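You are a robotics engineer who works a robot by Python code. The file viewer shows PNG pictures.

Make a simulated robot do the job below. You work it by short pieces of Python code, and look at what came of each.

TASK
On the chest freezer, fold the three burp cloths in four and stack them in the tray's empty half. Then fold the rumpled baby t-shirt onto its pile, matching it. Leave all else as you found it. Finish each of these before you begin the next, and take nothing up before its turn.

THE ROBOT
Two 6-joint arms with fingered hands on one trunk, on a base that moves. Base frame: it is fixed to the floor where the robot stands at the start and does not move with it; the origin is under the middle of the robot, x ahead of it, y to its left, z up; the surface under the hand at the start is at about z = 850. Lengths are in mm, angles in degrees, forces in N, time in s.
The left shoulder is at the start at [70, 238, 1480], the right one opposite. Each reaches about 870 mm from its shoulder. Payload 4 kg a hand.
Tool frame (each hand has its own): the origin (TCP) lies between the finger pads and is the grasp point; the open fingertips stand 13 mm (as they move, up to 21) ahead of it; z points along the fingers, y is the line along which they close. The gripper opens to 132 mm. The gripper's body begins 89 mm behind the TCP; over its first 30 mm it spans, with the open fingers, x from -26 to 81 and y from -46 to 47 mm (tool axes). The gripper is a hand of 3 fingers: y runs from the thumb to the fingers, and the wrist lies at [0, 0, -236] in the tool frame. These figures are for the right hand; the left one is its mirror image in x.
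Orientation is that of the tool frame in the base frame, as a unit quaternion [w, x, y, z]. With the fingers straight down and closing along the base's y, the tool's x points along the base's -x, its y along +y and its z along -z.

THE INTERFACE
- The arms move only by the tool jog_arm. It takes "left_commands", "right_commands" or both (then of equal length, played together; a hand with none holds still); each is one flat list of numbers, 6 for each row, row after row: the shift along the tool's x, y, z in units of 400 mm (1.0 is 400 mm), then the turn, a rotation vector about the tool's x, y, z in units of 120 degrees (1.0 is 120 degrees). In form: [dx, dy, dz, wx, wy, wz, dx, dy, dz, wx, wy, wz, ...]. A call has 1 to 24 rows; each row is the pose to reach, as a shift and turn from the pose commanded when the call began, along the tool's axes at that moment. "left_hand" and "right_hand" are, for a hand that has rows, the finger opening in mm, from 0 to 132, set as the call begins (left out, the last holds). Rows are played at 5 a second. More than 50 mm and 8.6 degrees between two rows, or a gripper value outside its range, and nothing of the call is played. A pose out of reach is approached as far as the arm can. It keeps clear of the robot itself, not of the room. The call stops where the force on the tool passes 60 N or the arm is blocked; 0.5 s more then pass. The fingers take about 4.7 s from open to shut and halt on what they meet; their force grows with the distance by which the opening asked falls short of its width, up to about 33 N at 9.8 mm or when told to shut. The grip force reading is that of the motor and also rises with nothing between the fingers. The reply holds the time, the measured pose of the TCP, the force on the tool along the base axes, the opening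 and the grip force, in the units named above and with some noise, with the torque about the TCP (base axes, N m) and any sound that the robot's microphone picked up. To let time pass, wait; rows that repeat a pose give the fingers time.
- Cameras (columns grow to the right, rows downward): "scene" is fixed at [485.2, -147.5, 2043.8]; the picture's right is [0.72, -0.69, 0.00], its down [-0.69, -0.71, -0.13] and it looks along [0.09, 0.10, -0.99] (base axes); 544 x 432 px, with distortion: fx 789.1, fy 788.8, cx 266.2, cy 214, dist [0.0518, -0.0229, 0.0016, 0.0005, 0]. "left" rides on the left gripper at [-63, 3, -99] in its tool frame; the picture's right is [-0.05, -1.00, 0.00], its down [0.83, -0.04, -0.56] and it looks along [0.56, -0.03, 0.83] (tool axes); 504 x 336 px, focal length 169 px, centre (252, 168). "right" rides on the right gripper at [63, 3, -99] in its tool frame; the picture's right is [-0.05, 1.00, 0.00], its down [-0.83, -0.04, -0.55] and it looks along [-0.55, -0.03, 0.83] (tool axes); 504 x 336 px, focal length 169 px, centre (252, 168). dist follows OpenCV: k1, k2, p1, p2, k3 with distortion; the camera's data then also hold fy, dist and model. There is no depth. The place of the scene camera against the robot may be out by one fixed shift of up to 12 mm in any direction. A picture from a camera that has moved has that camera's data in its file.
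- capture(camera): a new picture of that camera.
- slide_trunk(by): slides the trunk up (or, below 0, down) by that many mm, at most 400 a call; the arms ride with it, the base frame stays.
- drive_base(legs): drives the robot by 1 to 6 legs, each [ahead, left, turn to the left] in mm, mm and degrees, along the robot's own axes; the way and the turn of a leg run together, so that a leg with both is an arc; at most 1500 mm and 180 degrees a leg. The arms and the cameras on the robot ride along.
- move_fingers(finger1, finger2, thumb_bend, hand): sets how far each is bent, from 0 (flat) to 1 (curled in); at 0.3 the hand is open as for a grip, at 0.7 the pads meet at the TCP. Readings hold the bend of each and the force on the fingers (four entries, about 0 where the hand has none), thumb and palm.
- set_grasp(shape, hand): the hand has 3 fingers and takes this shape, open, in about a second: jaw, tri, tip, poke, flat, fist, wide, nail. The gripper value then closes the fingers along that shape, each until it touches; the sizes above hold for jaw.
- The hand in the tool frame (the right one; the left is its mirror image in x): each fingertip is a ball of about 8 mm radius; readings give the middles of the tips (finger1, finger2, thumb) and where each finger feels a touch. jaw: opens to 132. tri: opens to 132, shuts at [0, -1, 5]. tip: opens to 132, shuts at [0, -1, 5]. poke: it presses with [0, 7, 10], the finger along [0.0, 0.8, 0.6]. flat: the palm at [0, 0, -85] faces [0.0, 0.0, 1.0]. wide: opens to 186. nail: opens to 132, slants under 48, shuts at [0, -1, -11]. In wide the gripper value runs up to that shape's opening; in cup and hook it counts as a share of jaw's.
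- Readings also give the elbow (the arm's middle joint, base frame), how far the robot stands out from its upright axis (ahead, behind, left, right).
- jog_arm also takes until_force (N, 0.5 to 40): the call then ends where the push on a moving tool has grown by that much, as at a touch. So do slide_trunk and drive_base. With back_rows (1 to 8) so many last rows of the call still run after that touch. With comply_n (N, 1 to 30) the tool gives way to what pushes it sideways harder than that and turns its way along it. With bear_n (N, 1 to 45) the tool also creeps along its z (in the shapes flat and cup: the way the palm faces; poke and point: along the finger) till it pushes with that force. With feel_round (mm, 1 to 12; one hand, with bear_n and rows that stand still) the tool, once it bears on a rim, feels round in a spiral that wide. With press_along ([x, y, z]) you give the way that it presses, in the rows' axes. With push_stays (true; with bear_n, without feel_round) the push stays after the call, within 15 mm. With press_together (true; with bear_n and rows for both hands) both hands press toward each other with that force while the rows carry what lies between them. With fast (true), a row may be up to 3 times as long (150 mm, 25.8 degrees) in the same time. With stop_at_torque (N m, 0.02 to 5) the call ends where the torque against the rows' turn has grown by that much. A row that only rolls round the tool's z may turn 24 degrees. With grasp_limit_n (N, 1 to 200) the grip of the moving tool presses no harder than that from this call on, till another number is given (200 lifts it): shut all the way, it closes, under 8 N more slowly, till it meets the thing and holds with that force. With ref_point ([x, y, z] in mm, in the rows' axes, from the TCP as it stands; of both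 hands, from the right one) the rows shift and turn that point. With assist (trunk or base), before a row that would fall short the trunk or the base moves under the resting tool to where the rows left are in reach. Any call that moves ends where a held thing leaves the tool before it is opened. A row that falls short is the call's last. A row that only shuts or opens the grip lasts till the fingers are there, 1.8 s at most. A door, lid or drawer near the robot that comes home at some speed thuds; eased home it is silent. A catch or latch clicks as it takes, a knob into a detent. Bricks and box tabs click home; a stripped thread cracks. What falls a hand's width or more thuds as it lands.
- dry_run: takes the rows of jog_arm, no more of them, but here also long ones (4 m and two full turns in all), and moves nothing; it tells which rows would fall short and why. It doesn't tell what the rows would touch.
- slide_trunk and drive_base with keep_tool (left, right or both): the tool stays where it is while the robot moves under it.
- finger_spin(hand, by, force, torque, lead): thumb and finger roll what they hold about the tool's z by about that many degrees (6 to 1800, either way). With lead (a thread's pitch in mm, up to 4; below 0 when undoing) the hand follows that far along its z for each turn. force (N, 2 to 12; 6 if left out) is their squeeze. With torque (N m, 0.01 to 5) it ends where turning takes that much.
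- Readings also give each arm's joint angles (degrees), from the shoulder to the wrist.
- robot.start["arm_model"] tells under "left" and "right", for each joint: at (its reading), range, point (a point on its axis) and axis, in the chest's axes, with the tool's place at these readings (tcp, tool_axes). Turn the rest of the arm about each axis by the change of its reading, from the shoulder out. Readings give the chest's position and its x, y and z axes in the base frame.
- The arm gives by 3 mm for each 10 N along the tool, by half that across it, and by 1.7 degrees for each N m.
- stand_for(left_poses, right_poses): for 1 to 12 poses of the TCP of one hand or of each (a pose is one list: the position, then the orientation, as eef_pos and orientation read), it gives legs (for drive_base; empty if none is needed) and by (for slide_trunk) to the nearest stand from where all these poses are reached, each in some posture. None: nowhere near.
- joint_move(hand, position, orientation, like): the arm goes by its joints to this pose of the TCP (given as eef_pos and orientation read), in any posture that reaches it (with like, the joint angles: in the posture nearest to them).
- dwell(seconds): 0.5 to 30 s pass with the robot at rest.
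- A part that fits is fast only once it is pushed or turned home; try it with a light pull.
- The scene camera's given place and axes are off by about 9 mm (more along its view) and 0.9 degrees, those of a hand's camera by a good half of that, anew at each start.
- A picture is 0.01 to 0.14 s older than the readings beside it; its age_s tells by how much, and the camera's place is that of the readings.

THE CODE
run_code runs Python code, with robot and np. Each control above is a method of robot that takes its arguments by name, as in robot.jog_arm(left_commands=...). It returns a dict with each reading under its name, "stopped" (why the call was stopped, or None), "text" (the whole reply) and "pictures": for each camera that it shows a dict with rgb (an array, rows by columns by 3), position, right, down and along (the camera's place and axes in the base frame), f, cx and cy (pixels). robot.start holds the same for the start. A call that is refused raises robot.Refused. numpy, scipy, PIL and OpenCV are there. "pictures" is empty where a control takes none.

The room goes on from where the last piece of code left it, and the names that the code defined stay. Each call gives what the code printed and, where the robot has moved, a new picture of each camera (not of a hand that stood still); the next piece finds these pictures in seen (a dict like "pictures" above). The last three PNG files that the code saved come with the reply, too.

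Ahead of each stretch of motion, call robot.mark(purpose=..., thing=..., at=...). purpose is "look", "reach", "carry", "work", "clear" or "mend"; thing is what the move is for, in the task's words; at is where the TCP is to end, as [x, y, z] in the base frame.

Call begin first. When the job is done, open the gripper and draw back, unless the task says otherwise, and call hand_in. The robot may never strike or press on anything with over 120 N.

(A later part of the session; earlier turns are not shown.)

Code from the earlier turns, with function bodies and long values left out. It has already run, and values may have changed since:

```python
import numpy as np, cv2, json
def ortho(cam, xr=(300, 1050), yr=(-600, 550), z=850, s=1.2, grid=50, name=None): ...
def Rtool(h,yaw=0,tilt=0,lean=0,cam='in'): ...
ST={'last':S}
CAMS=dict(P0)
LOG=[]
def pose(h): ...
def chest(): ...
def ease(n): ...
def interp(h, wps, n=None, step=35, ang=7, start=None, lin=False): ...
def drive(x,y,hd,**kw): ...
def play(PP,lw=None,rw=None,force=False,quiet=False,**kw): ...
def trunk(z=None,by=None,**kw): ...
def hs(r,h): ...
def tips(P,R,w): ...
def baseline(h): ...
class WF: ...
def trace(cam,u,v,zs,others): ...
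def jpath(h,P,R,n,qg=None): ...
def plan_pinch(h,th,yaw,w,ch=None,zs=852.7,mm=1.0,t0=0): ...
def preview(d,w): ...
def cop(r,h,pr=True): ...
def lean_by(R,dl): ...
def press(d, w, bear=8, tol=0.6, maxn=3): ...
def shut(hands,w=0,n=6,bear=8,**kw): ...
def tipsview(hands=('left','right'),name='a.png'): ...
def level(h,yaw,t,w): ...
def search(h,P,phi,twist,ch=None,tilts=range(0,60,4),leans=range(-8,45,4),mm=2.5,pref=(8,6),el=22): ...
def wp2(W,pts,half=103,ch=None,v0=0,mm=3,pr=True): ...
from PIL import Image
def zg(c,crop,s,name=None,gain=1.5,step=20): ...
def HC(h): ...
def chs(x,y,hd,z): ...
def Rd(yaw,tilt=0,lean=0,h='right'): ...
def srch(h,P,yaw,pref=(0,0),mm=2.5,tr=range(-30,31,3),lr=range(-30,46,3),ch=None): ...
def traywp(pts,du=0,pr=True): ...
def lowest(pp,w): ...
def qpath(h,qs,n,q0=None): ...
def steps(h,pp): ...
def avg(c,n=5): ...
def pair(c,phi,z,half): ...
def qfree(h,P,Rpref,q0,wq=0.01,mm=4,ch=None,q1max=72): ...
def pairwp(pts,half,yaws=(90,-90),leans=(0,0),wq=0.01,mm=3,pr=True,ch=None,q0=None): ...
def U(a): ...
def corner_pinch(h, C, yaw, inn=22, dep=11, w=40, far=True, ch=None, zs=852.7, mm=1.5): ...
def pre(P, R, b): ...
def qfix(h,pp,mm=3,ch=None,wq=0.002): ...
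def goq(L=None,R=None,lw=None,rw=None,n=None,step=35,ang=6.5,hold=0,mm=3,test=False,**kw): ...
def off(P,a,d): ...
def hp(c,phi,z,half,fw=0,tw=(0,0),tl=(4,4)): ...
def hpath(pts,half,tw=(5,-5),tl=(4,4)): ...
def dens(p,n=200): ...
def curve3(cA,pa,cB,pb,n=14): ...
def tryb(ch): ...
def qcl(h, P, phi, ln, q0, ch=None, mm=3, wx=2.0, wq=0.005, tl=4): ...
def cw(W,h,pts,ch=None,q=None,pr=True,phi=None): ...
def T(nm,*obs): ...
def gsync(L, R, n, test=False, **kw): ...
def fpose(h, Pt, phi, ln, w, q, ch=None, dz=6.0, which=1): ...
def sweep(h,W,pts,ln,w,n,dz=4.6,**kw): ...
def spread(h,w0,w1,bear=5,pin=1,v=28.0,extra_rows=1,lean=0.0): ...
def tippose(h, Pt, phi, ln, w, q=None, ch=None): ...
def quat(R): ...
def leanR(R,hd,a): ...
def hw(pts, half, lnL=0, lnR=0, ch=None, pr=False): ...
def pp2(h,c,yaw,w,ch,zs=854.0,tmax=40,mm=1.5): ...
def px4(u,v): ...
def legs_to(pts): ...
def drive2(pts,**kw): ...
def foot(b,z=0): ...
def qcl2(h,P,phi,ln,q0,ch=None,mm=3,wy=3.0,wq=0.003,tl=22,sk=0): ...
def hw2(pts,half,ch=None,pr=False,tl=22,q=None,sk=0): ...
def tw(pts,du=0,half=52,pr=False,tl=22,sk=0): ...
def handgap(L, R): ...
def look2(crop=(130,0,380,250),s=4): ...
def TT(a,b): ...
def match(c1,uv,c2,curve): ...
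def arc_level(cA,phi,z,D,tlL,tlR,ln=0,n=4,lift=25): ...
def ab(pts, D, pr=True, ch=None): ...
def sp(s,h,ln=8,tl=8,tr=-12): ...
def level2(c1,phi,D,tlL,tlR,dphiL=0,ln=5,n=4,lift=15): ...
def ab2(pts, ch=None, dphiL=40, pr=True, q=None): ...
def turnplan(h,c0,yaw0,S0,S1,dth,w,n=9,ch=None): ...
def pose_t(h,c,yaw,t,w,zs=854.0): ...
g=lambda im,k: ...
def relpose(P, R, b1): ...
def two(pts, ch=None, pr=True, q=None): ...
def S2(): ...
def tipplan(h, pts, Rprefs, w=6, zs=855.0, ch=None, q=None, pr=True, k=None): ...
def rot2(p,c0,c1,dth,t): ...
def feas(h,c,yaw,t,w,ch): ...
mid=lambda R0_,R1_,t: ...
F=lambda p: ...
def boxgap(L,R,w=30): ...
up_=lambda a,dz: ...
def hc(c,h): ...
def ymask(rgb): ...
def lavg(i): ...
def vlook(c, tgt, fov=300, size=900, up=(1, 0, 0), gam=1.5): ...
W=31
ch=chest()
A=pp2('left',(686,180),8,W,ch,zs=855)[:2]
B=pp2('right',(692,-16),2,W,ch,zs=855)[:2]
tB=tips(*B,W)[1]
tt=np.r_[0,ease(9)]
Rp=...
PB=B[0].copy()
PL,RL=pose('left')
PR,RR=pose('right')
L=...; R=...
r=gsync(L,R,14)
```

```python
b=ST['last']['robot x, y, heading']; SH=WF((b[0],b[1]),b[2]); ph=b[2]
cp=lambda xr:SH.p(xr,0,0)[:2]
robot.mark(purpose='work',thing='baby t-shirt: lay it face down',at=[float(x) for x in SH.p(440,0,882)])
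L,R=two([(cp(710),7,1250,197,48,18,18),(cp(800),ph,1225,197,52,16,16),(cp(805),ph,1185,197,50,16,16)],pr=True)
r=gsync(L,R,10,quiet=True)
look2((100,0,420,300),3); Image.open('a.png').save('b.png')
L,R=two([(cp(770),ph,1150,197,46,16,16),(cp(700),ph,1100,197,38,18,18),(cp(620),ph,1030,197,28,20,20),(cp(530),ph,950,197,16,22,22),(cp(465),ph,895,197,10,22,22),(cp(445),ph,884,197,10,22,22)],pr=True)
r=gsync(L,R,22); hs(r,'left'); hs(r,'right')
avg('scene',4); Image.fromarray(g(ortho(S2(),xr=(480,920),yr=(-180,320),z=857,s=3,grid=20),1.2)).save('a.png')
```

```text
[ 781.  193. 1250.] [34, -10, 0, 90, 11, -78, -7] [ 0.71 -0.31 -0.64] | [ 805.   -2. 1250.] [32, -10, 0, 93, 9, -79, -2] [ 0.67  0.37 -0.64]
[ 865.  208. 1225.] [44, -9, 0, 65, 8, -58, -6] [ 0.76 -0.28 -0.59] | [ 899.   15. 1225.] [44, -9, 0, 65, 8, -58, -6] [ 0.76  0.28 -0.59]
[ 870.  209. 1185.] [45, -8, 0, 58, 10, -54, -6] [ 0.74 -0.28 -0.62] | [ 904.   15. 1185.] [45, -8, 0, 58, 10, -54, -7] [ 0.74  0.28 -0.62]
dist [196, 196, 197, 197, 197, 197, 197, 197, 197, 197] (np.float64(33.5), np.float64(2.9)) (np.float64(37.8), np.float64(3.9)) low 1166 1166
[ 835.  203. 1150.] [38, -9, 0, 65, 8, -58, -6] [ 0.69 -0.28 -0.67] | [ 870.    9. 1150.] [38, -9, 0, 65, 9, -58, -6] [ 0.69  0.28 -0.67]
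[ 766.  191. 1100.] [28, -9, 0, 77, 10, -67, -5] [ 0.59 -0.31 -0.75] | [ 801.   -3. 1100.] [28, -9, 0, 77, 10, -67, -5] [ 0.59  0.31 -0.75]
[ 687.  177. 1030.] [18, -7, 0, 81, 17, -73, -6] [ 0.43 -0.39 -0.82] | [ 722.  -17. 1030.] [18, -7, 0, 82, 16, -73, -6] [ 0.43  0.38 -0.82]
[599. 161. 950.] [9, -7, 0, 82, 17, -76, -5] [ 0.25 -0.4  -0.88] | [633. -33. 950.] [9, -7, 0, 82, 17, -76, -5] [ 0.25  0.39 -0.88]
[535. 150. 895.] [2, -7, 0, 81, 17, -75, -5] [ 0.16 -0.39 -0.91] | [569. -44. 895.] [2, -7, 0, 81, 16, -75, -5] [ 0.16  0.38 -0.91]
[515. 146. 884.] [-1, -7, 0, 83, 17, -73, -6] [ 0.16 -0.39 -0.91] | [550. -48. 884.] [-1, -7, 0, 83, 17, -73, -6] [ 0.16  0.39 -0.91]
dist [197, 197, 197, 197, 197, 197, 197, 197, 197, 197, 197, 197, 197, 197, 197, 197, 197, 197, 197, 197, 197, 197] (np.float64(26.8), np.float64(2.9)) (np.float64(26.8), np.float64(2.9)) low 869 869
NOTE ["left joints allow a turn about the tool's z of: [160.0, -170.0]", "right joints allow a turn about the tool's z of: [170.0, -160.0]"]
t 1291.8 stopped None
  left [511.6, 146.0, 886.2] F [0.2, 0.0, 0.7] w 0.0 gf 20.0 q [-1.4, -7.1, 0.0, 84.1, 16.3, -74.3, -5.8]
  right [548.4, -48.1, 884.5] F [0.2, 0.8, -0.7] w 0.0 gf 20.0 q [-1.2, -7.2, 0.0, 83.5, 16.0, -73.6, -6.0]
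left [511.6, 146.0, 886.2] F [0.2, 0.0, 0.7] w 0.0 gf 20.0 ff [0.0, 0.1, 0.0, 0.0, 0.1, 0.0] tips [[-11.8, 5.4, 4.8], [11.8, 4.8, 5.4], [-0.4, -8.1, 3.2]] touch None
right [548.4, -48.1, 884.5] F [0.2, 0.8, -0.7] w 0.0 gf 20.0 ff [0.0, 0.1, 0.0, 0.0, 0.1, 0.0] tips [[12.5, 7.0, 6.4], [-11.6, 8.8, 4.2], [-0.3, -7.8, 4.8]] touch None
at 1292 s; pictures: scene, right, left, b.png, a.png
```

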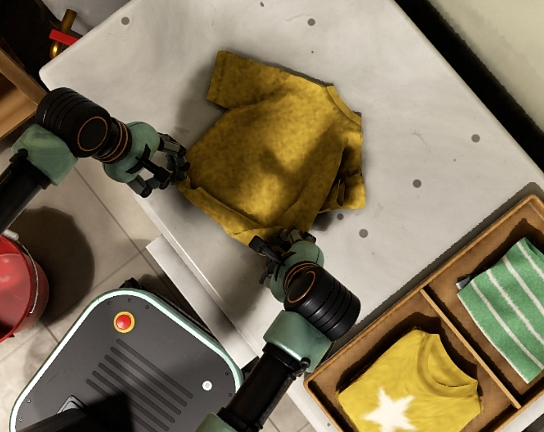

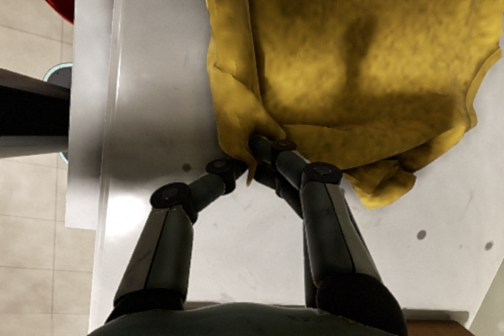

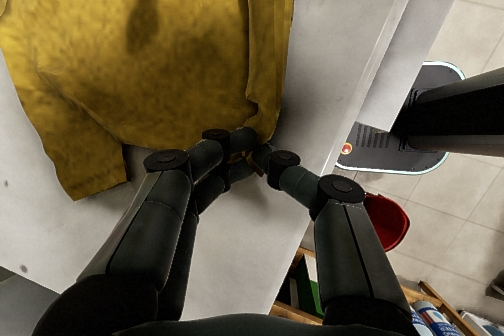

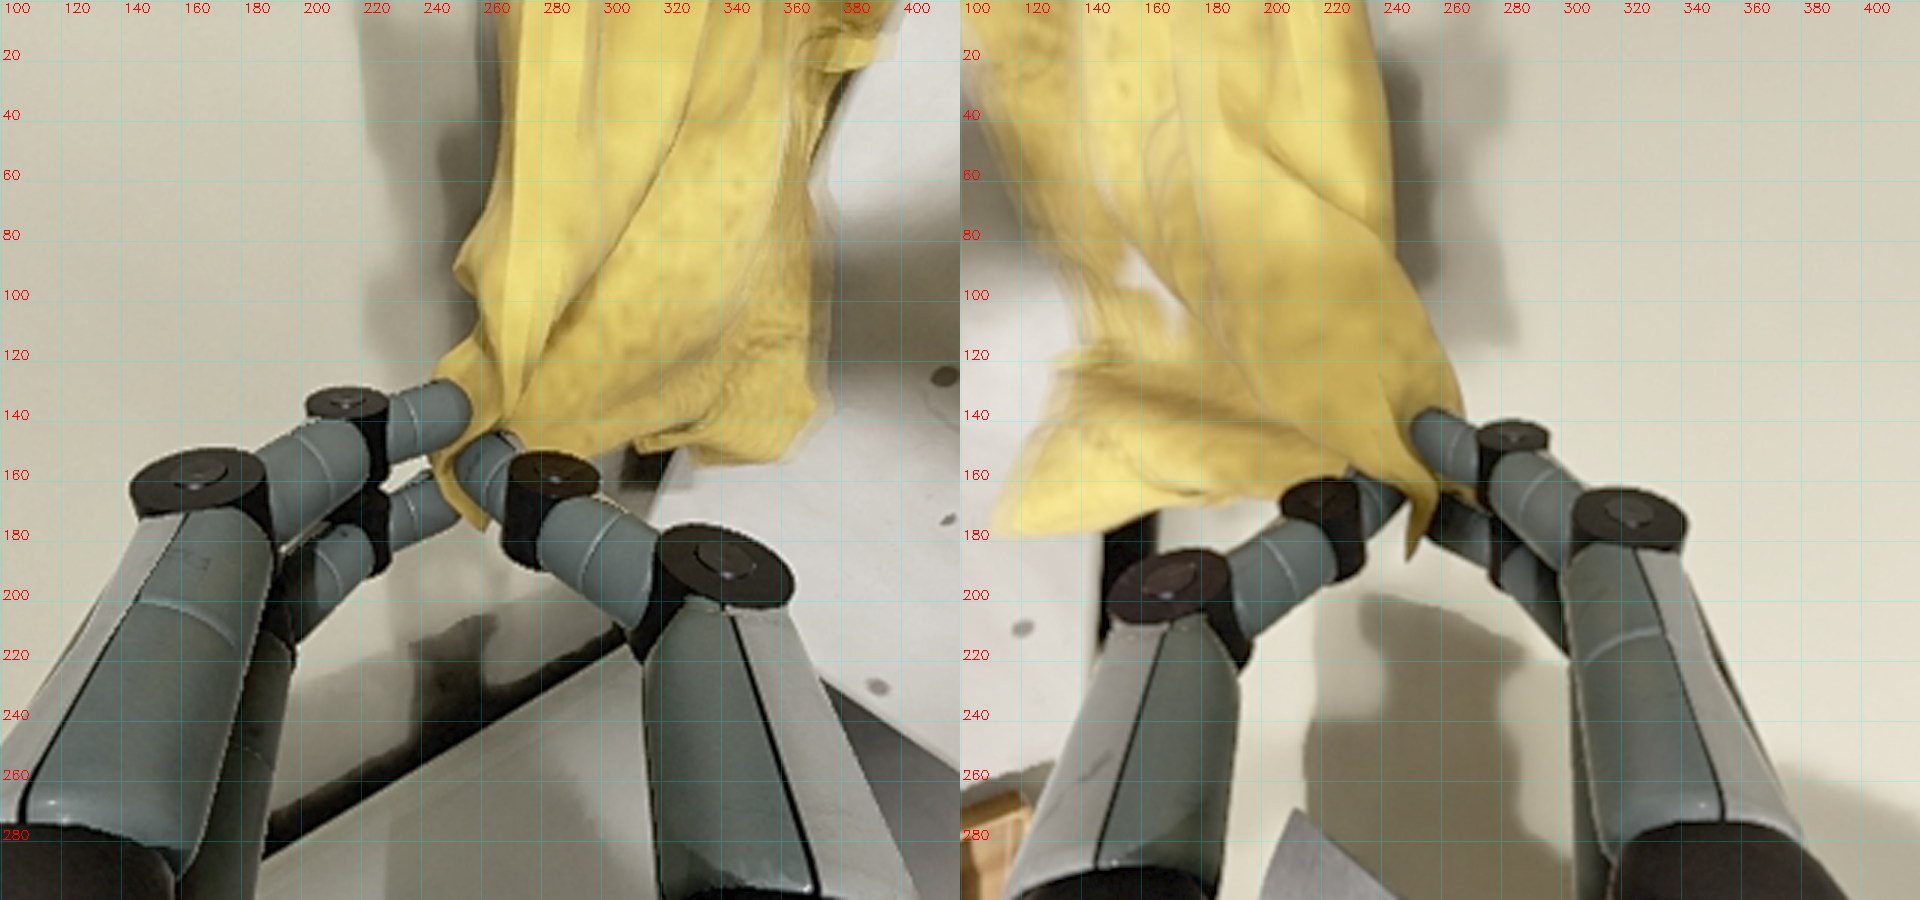

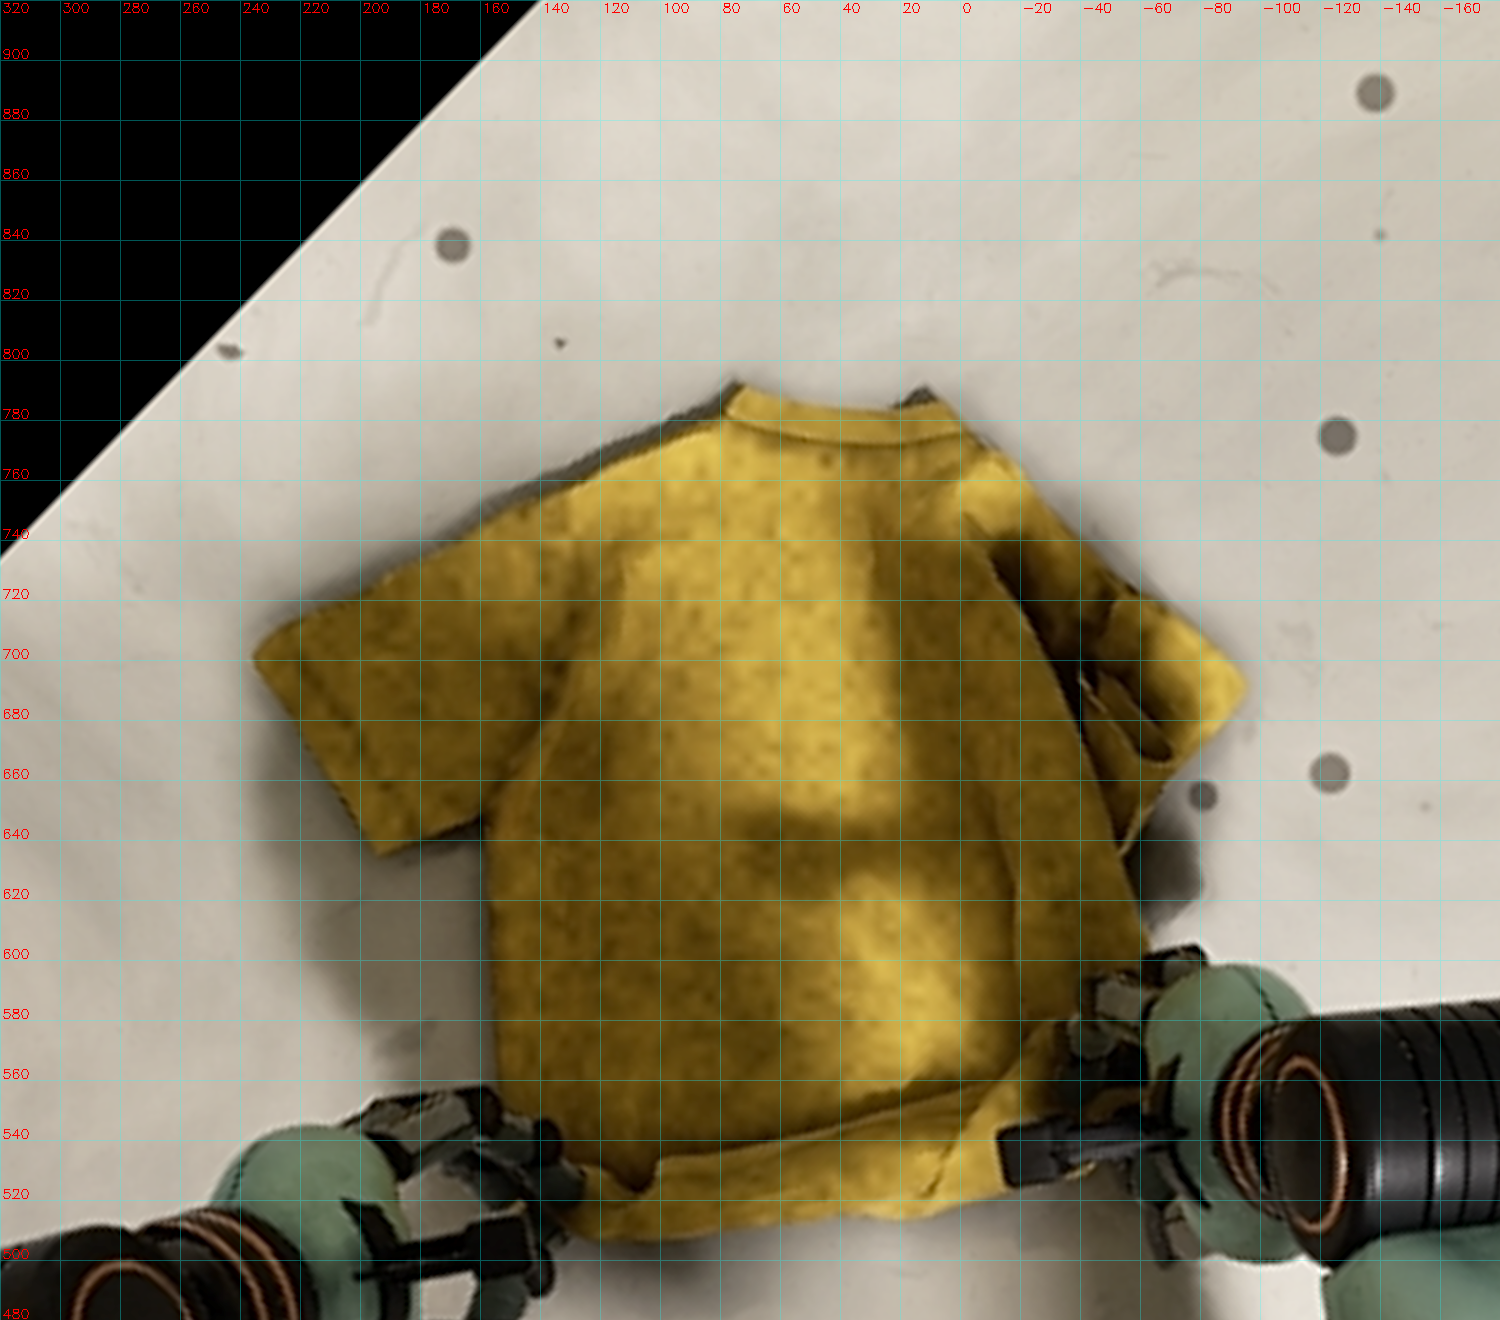

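```python
L,R=two([(cp(440),ph,876,197,4,20,20)],pr=True); print(lowest(L,4),lowest(R,4))
r=gsync(L,R,3,quiet=True)
robot.mark(purpose='clear',thing='baby t-shirt: its hem',at=[float(x) for x in SH.p(385,0,900)])
L,R=two([(cp(428),ph,876,197,4,20,20)],pr=False)
r=gsync(L,R,5,lw=32,rw=32,quiet=True)
look2((130,0,380,240),4); Image.open('a.png').save('b.png')
r=drive(b[0]-45*np.cos(np.radians(ph)),b[1]-45*np.sin(np.radians(ph)),ph)
look2((130,0,380,240),4)
```

```text
[510. 145. 876.] [3, -7, 0, 77, 16, -77, -4] [ 0.06 -0.38 -0.92] | [545. -49. 876.] [3, -7, 0, 77, 15, -77, -4] [ 0.06  0.37 -0.93]
859.4471142682712 859.4932470173416
dist [197, 197, 197] (np.float64(4.2), np.float64(2.2)) (np.float64(3.8), np.float64(2.4)) low 859 859
dist [197, 197, 197, 197, 197] (np.float64(3.2), np.float64(0.1)) (np.float64(3.2), np.float64(0.1)) low 859 859
t 1296.0 stopped None
  left [451.5, 135.1, 877.0] F [-0.1, -0.6, 0.6] w 32.9 gf 0.1 q [0.2, -6.8, 0.0, 80.8, 16.5, -77.7, -3.9]
  right [485.9, -58.1, 876.7] F [0.1, 0.6, -0.6] w 33.1 gf 0.0 q [0.5, -7.2, 0.0, 80.6, 15.4, -78.2, -3.8]
[50.9, -33.3, 10.0] [51.5, -35.7, 1489.9]
at 1297 s; pictures: scene, right, left, b.png, a.png
```

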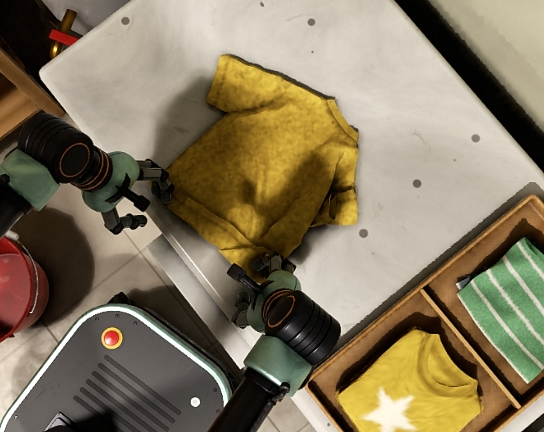

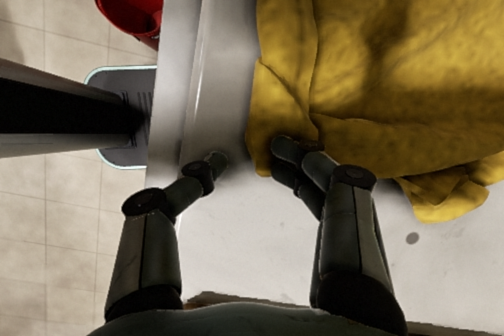

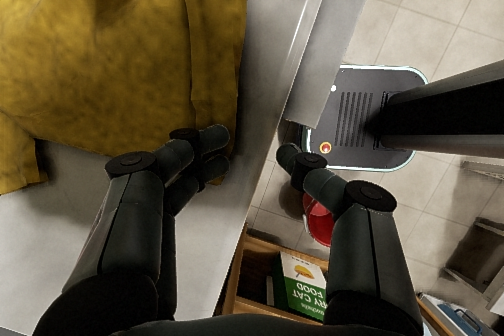

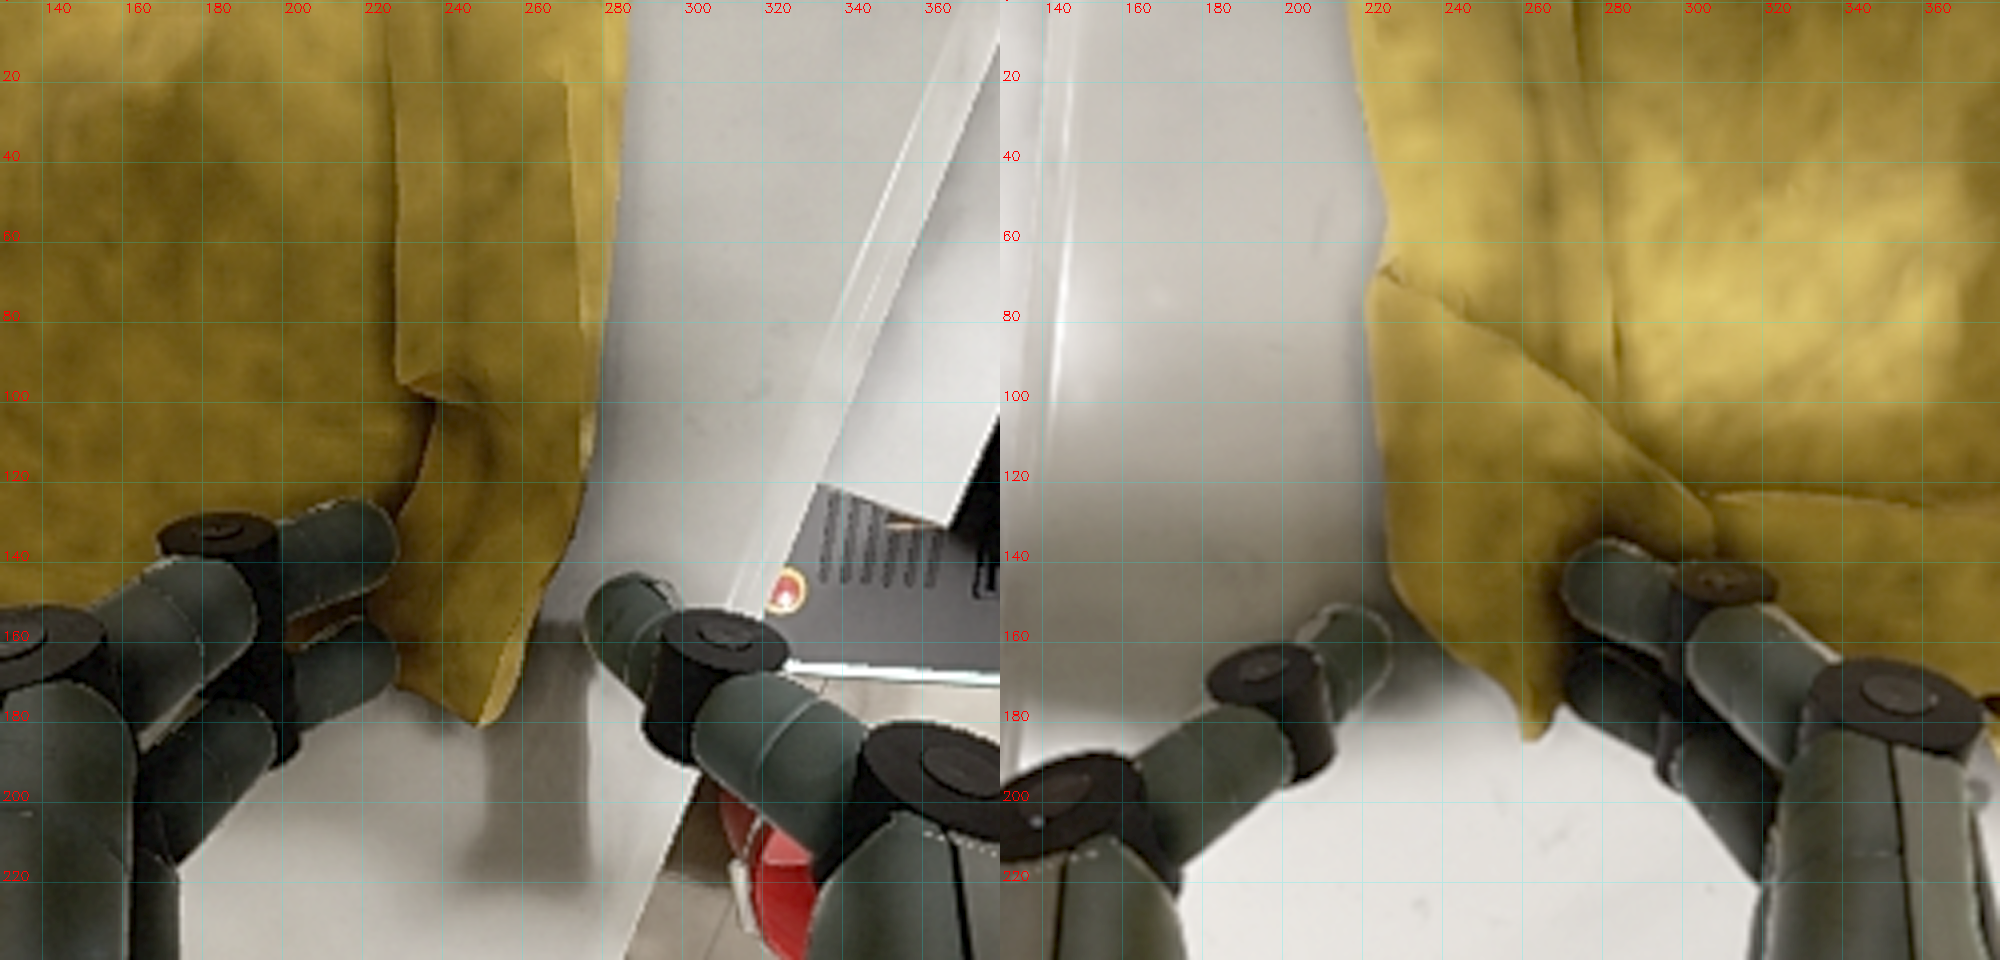

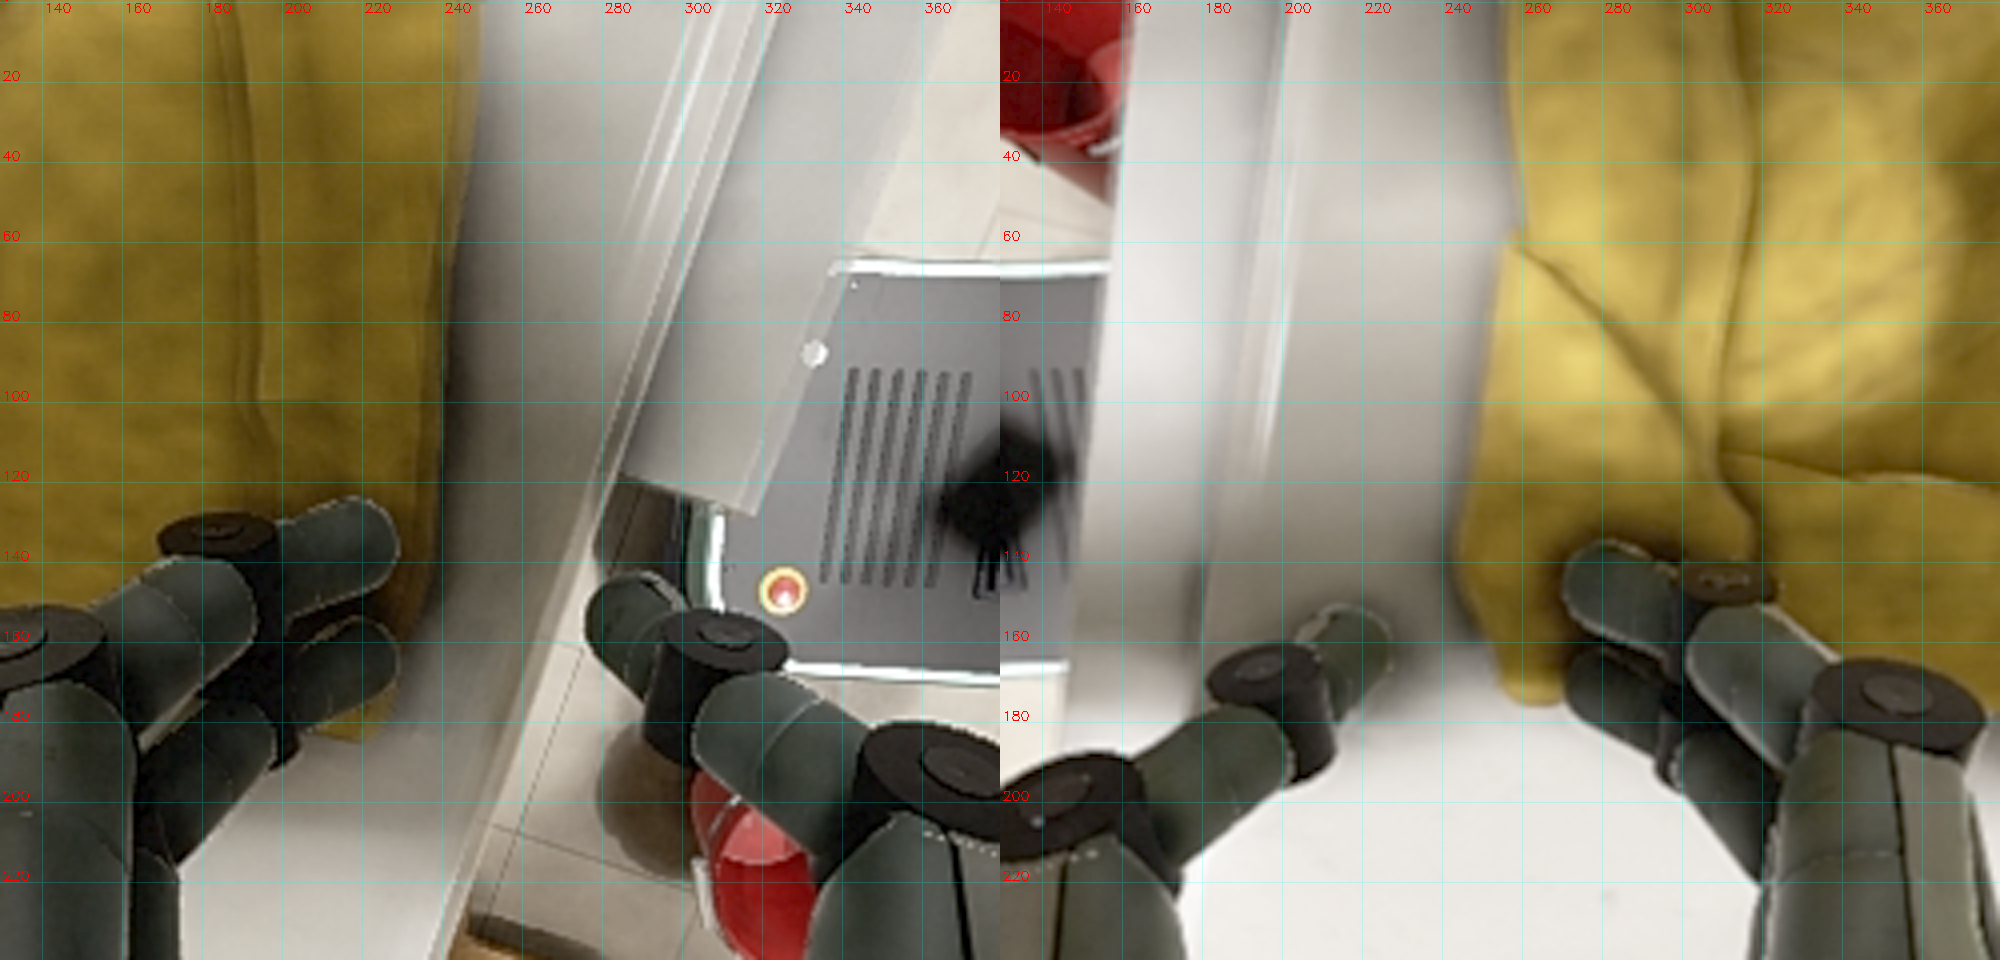

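```python
b=ST['last']['robot x, y, heading']; SH=WF((b[0],b[1]),b[2]); ph=b[2]
PL,RL=pose('left'); PR,RR=pose('right')
r=goq([(PL+[0,0,22],RL),(np.array([520,190,975.]),Rtool('left',10,22,14))],[(PR+[0,0,22],RR),(np.array([560,-130,975.]),Rtool('right',10,18,14))],step=25)
avg('scene',6); avg('left',6); avg('right',6)
Image.fromarray(g(ortho(S2(),xr=(440,820),yr=(-140,270),z=857,s=3.6,grid=20),1.3)).save('a.png')
Image.fromarray(np.hstack([g(ortho(HC(h),xr=(440,820),yr=yr,z=857,s=3.4,grid=20),1.6) for h,yr in (('left',(0,270)),('right',(-140,130)))])).save('b.png')
```

```text
right dev max 2 end 0 (np.float64(29.2), np.float64(3.3))
NOTE ["left joints allow a turn about the tool's z of: [170.0, -170.0]", "right joints allow a turn about the tool's z of: [170.0, -170.0]"]
t 1298.8 stopped None
  left [523.2, 190.7, 973.2] F [0.2, 0.0, 0.5] w 32.9 gf 0.0 q [5.5, -1.4, 0.0, 92.3, 20.7, -84.3, -2.4]
  right [563.0, -130.2, 973.8] F [0.1, 0.4, -1.0] w 33.1 gf 0.1 q [2.2, 3.3, 0.0, 97.1, 21.2, -85.4, -1.1]
at 1299 s; pictures: scene, right, left, a.png, b.png
```

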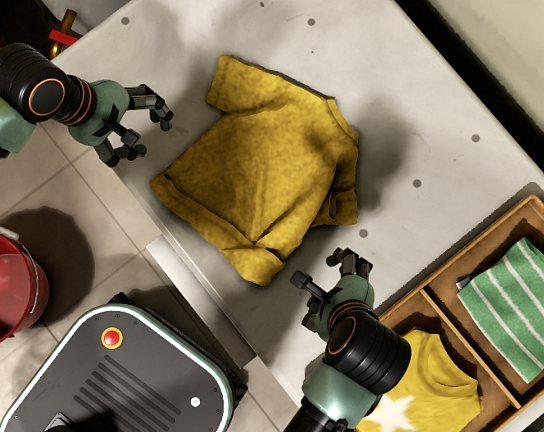

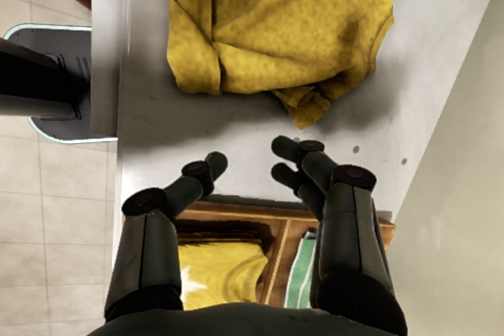

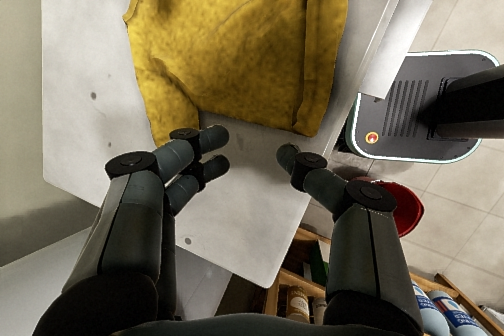

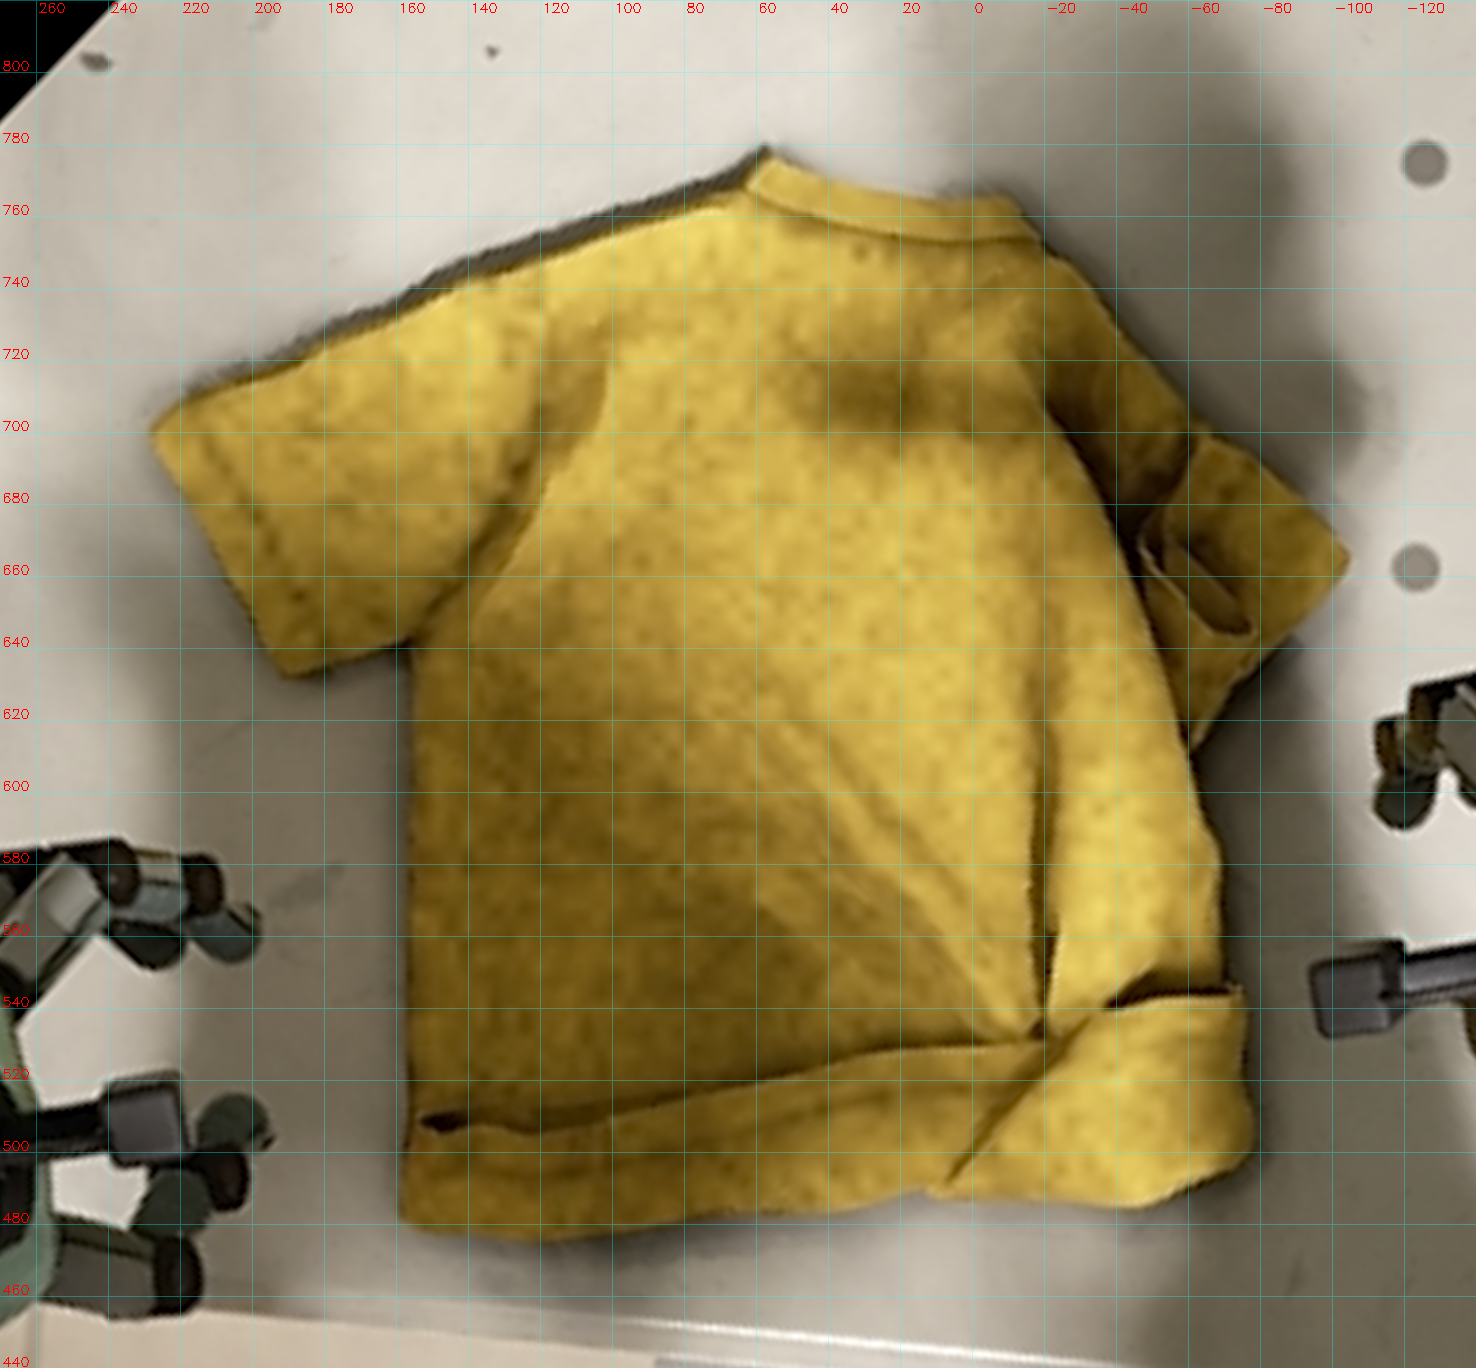

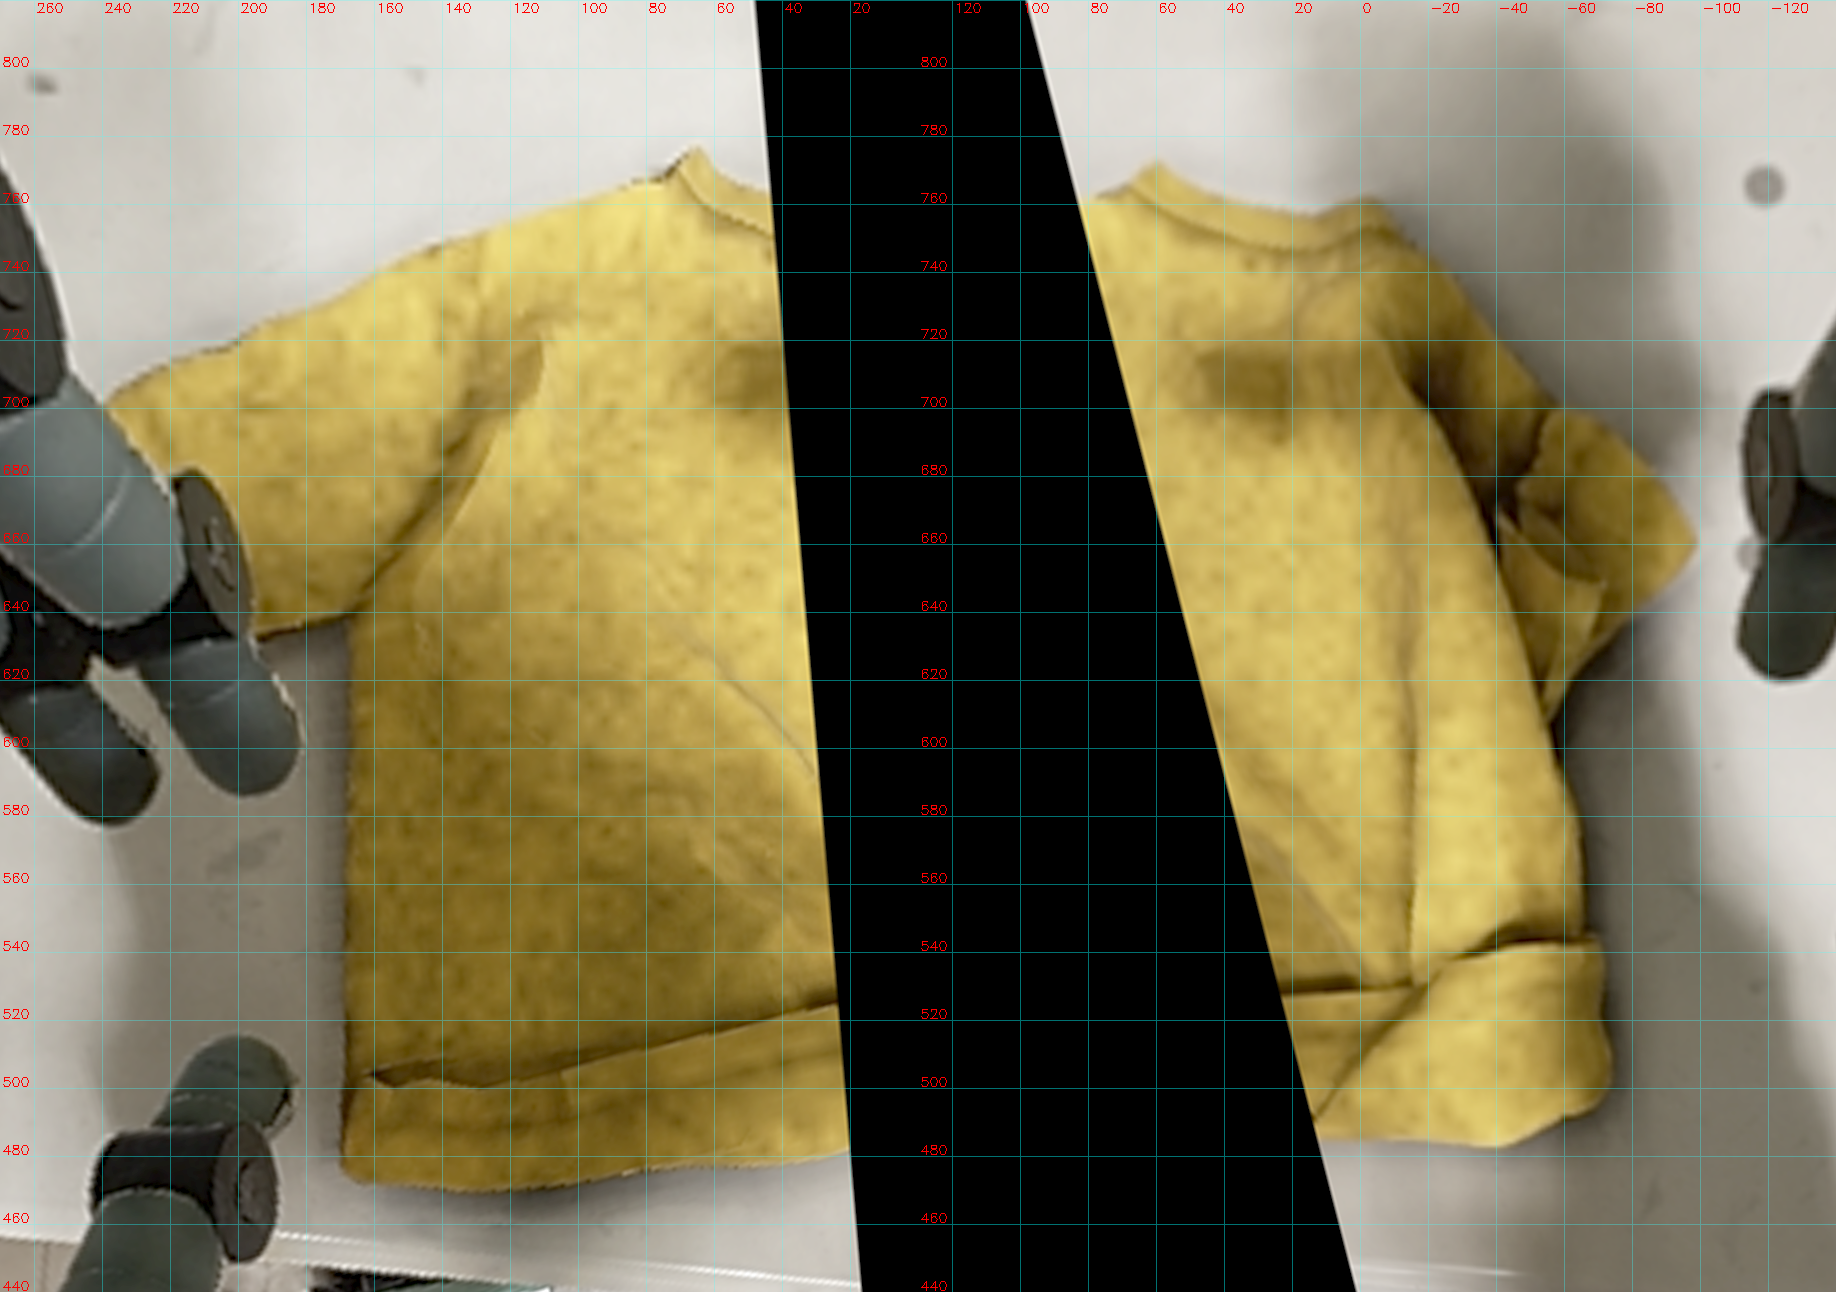

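```python
robot.mark(purpose='reach',thing='baby t-shirt: its sleeves',at=[700.,200.,875.])
r=drive(92,-28,4); r=trunk(1375,keep_tool='both')
b=ST['last']['robot x, y, heading']
tt=np.r_[0,ease(12)]
Lp=tipplan('left',[np.array([682,200])+t*np.array([52,14]) for t in tt],[Rtool('left',4,6,18+6*t) for t in tt],w=32,zs=854.5,k=2,pr=False)
Rp=tipplan('right',[np.array([656,-82])+t*np.array([78,-68]) for t in tt],[Rtool('right',4,24-12*t,18+6*t) for t in tt],w=32,zs=854.5,k=2,pr=False)
print([(tips(p,r_,32)[:,2]-862.5).round().tolist() for p,r_ in Lp[::6]+Rp[::6]])
r=goq(L=[up_(Lp[0],30)],R=[up_(Rp[0],30)],quiet=True,step=30)
avg('left',4); avg('right',4)
Image.fromarray(np.hstack([g(ortho(HC(h),xr=(580,800),yr=yr,z=857,s=4,grid=20),1.6) for h,yr in (('left',(60,270)),('right',(-140,70)))])).save('a.png')
```

```text
t 1300.4 stopped None
  left [587.4, 145.1, 972.1] F [0.5, -0.4, -0.1] w 32.9 gf 0.0 q [5.6, -1.5, 0.0, 92.2, 20.7, -84.3, -2.3]
  right [593.3, -177.6, 972.4] F [0.2, 0.3, -0.9] w 33.1 gf 0.1 q [2.2, 3.2, 0.0, 97.1, 21.1, -85.4, -1.1]
[93.2, -30.5, 4.2] [100.7, -30.7, 1489.9]
chest [96.3, -30.5, 1375.1] None
[[13.0, 15.0, 0.0], [15.0, 18.0, 0.0], [18.0, 20.0, 0.0], [19.0, 9.0, 0.0], [20.0, 13.0, 0.0], [21.0, 17.0, 0.0]]
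at 1305 s; pictures: scene, right, left, a.png
```

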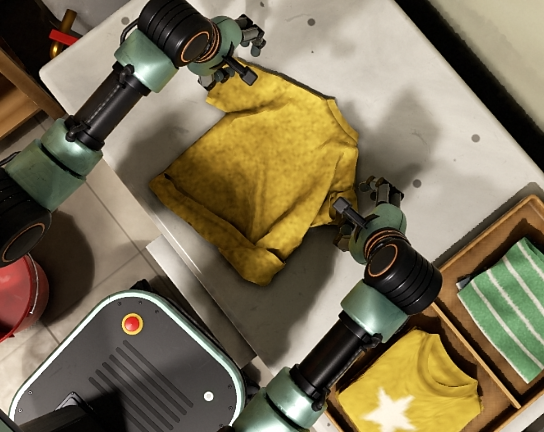

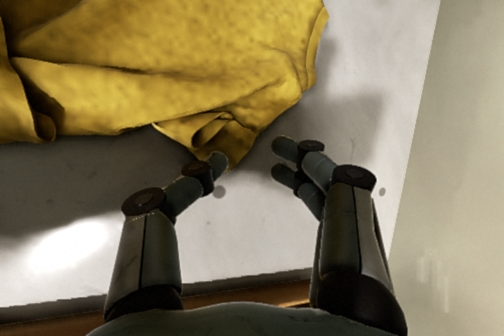

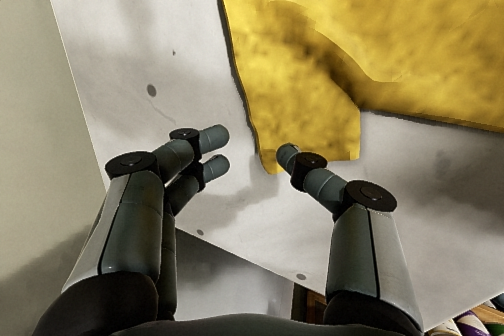

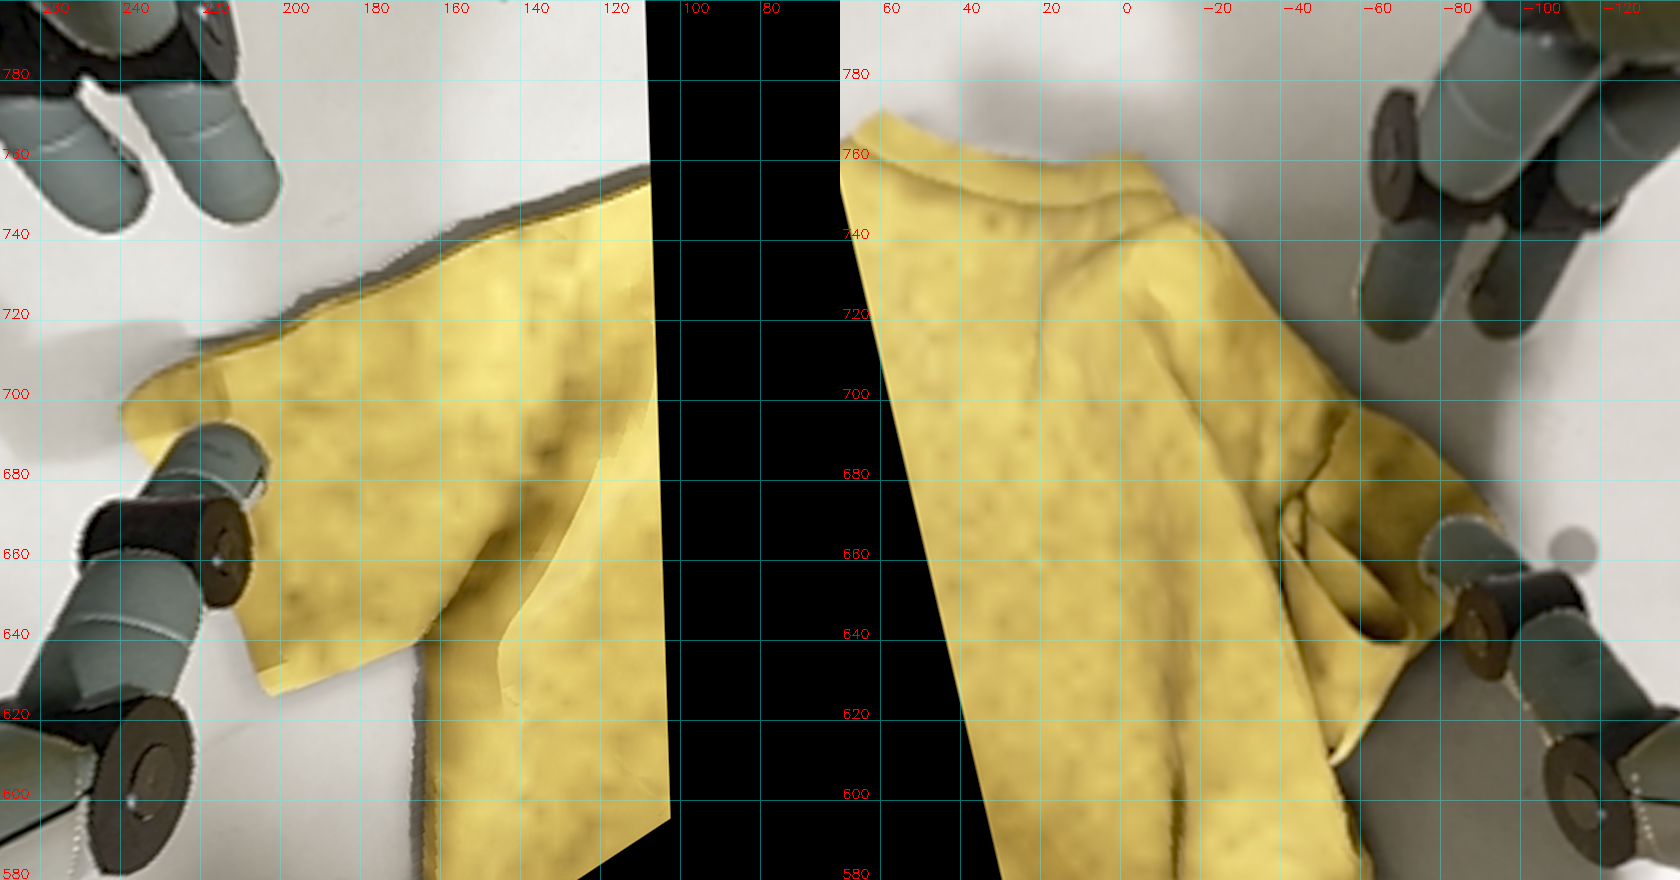

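```python
avg('right',12); avg('scene',8)
A=zg(CAMS['right'],(130,60,330,200),7,None,1.5,20)
Image.fromarray(A).save('a.png')
o=[c for n,c,s in LOG if n=='right' and abs(s['time_s']-1298.8)<0.3]
c=dict(o[0]); c['rgb']=np.mean([x['rgb'].astype(float) for x in o],0).astype(np.uint8)
Image.fromarray(zg(c,(240,40,400,140),9,None,1.8,20)).save('b.png')
```

```text
at 1305 s; pictures: a.png, b.png
```

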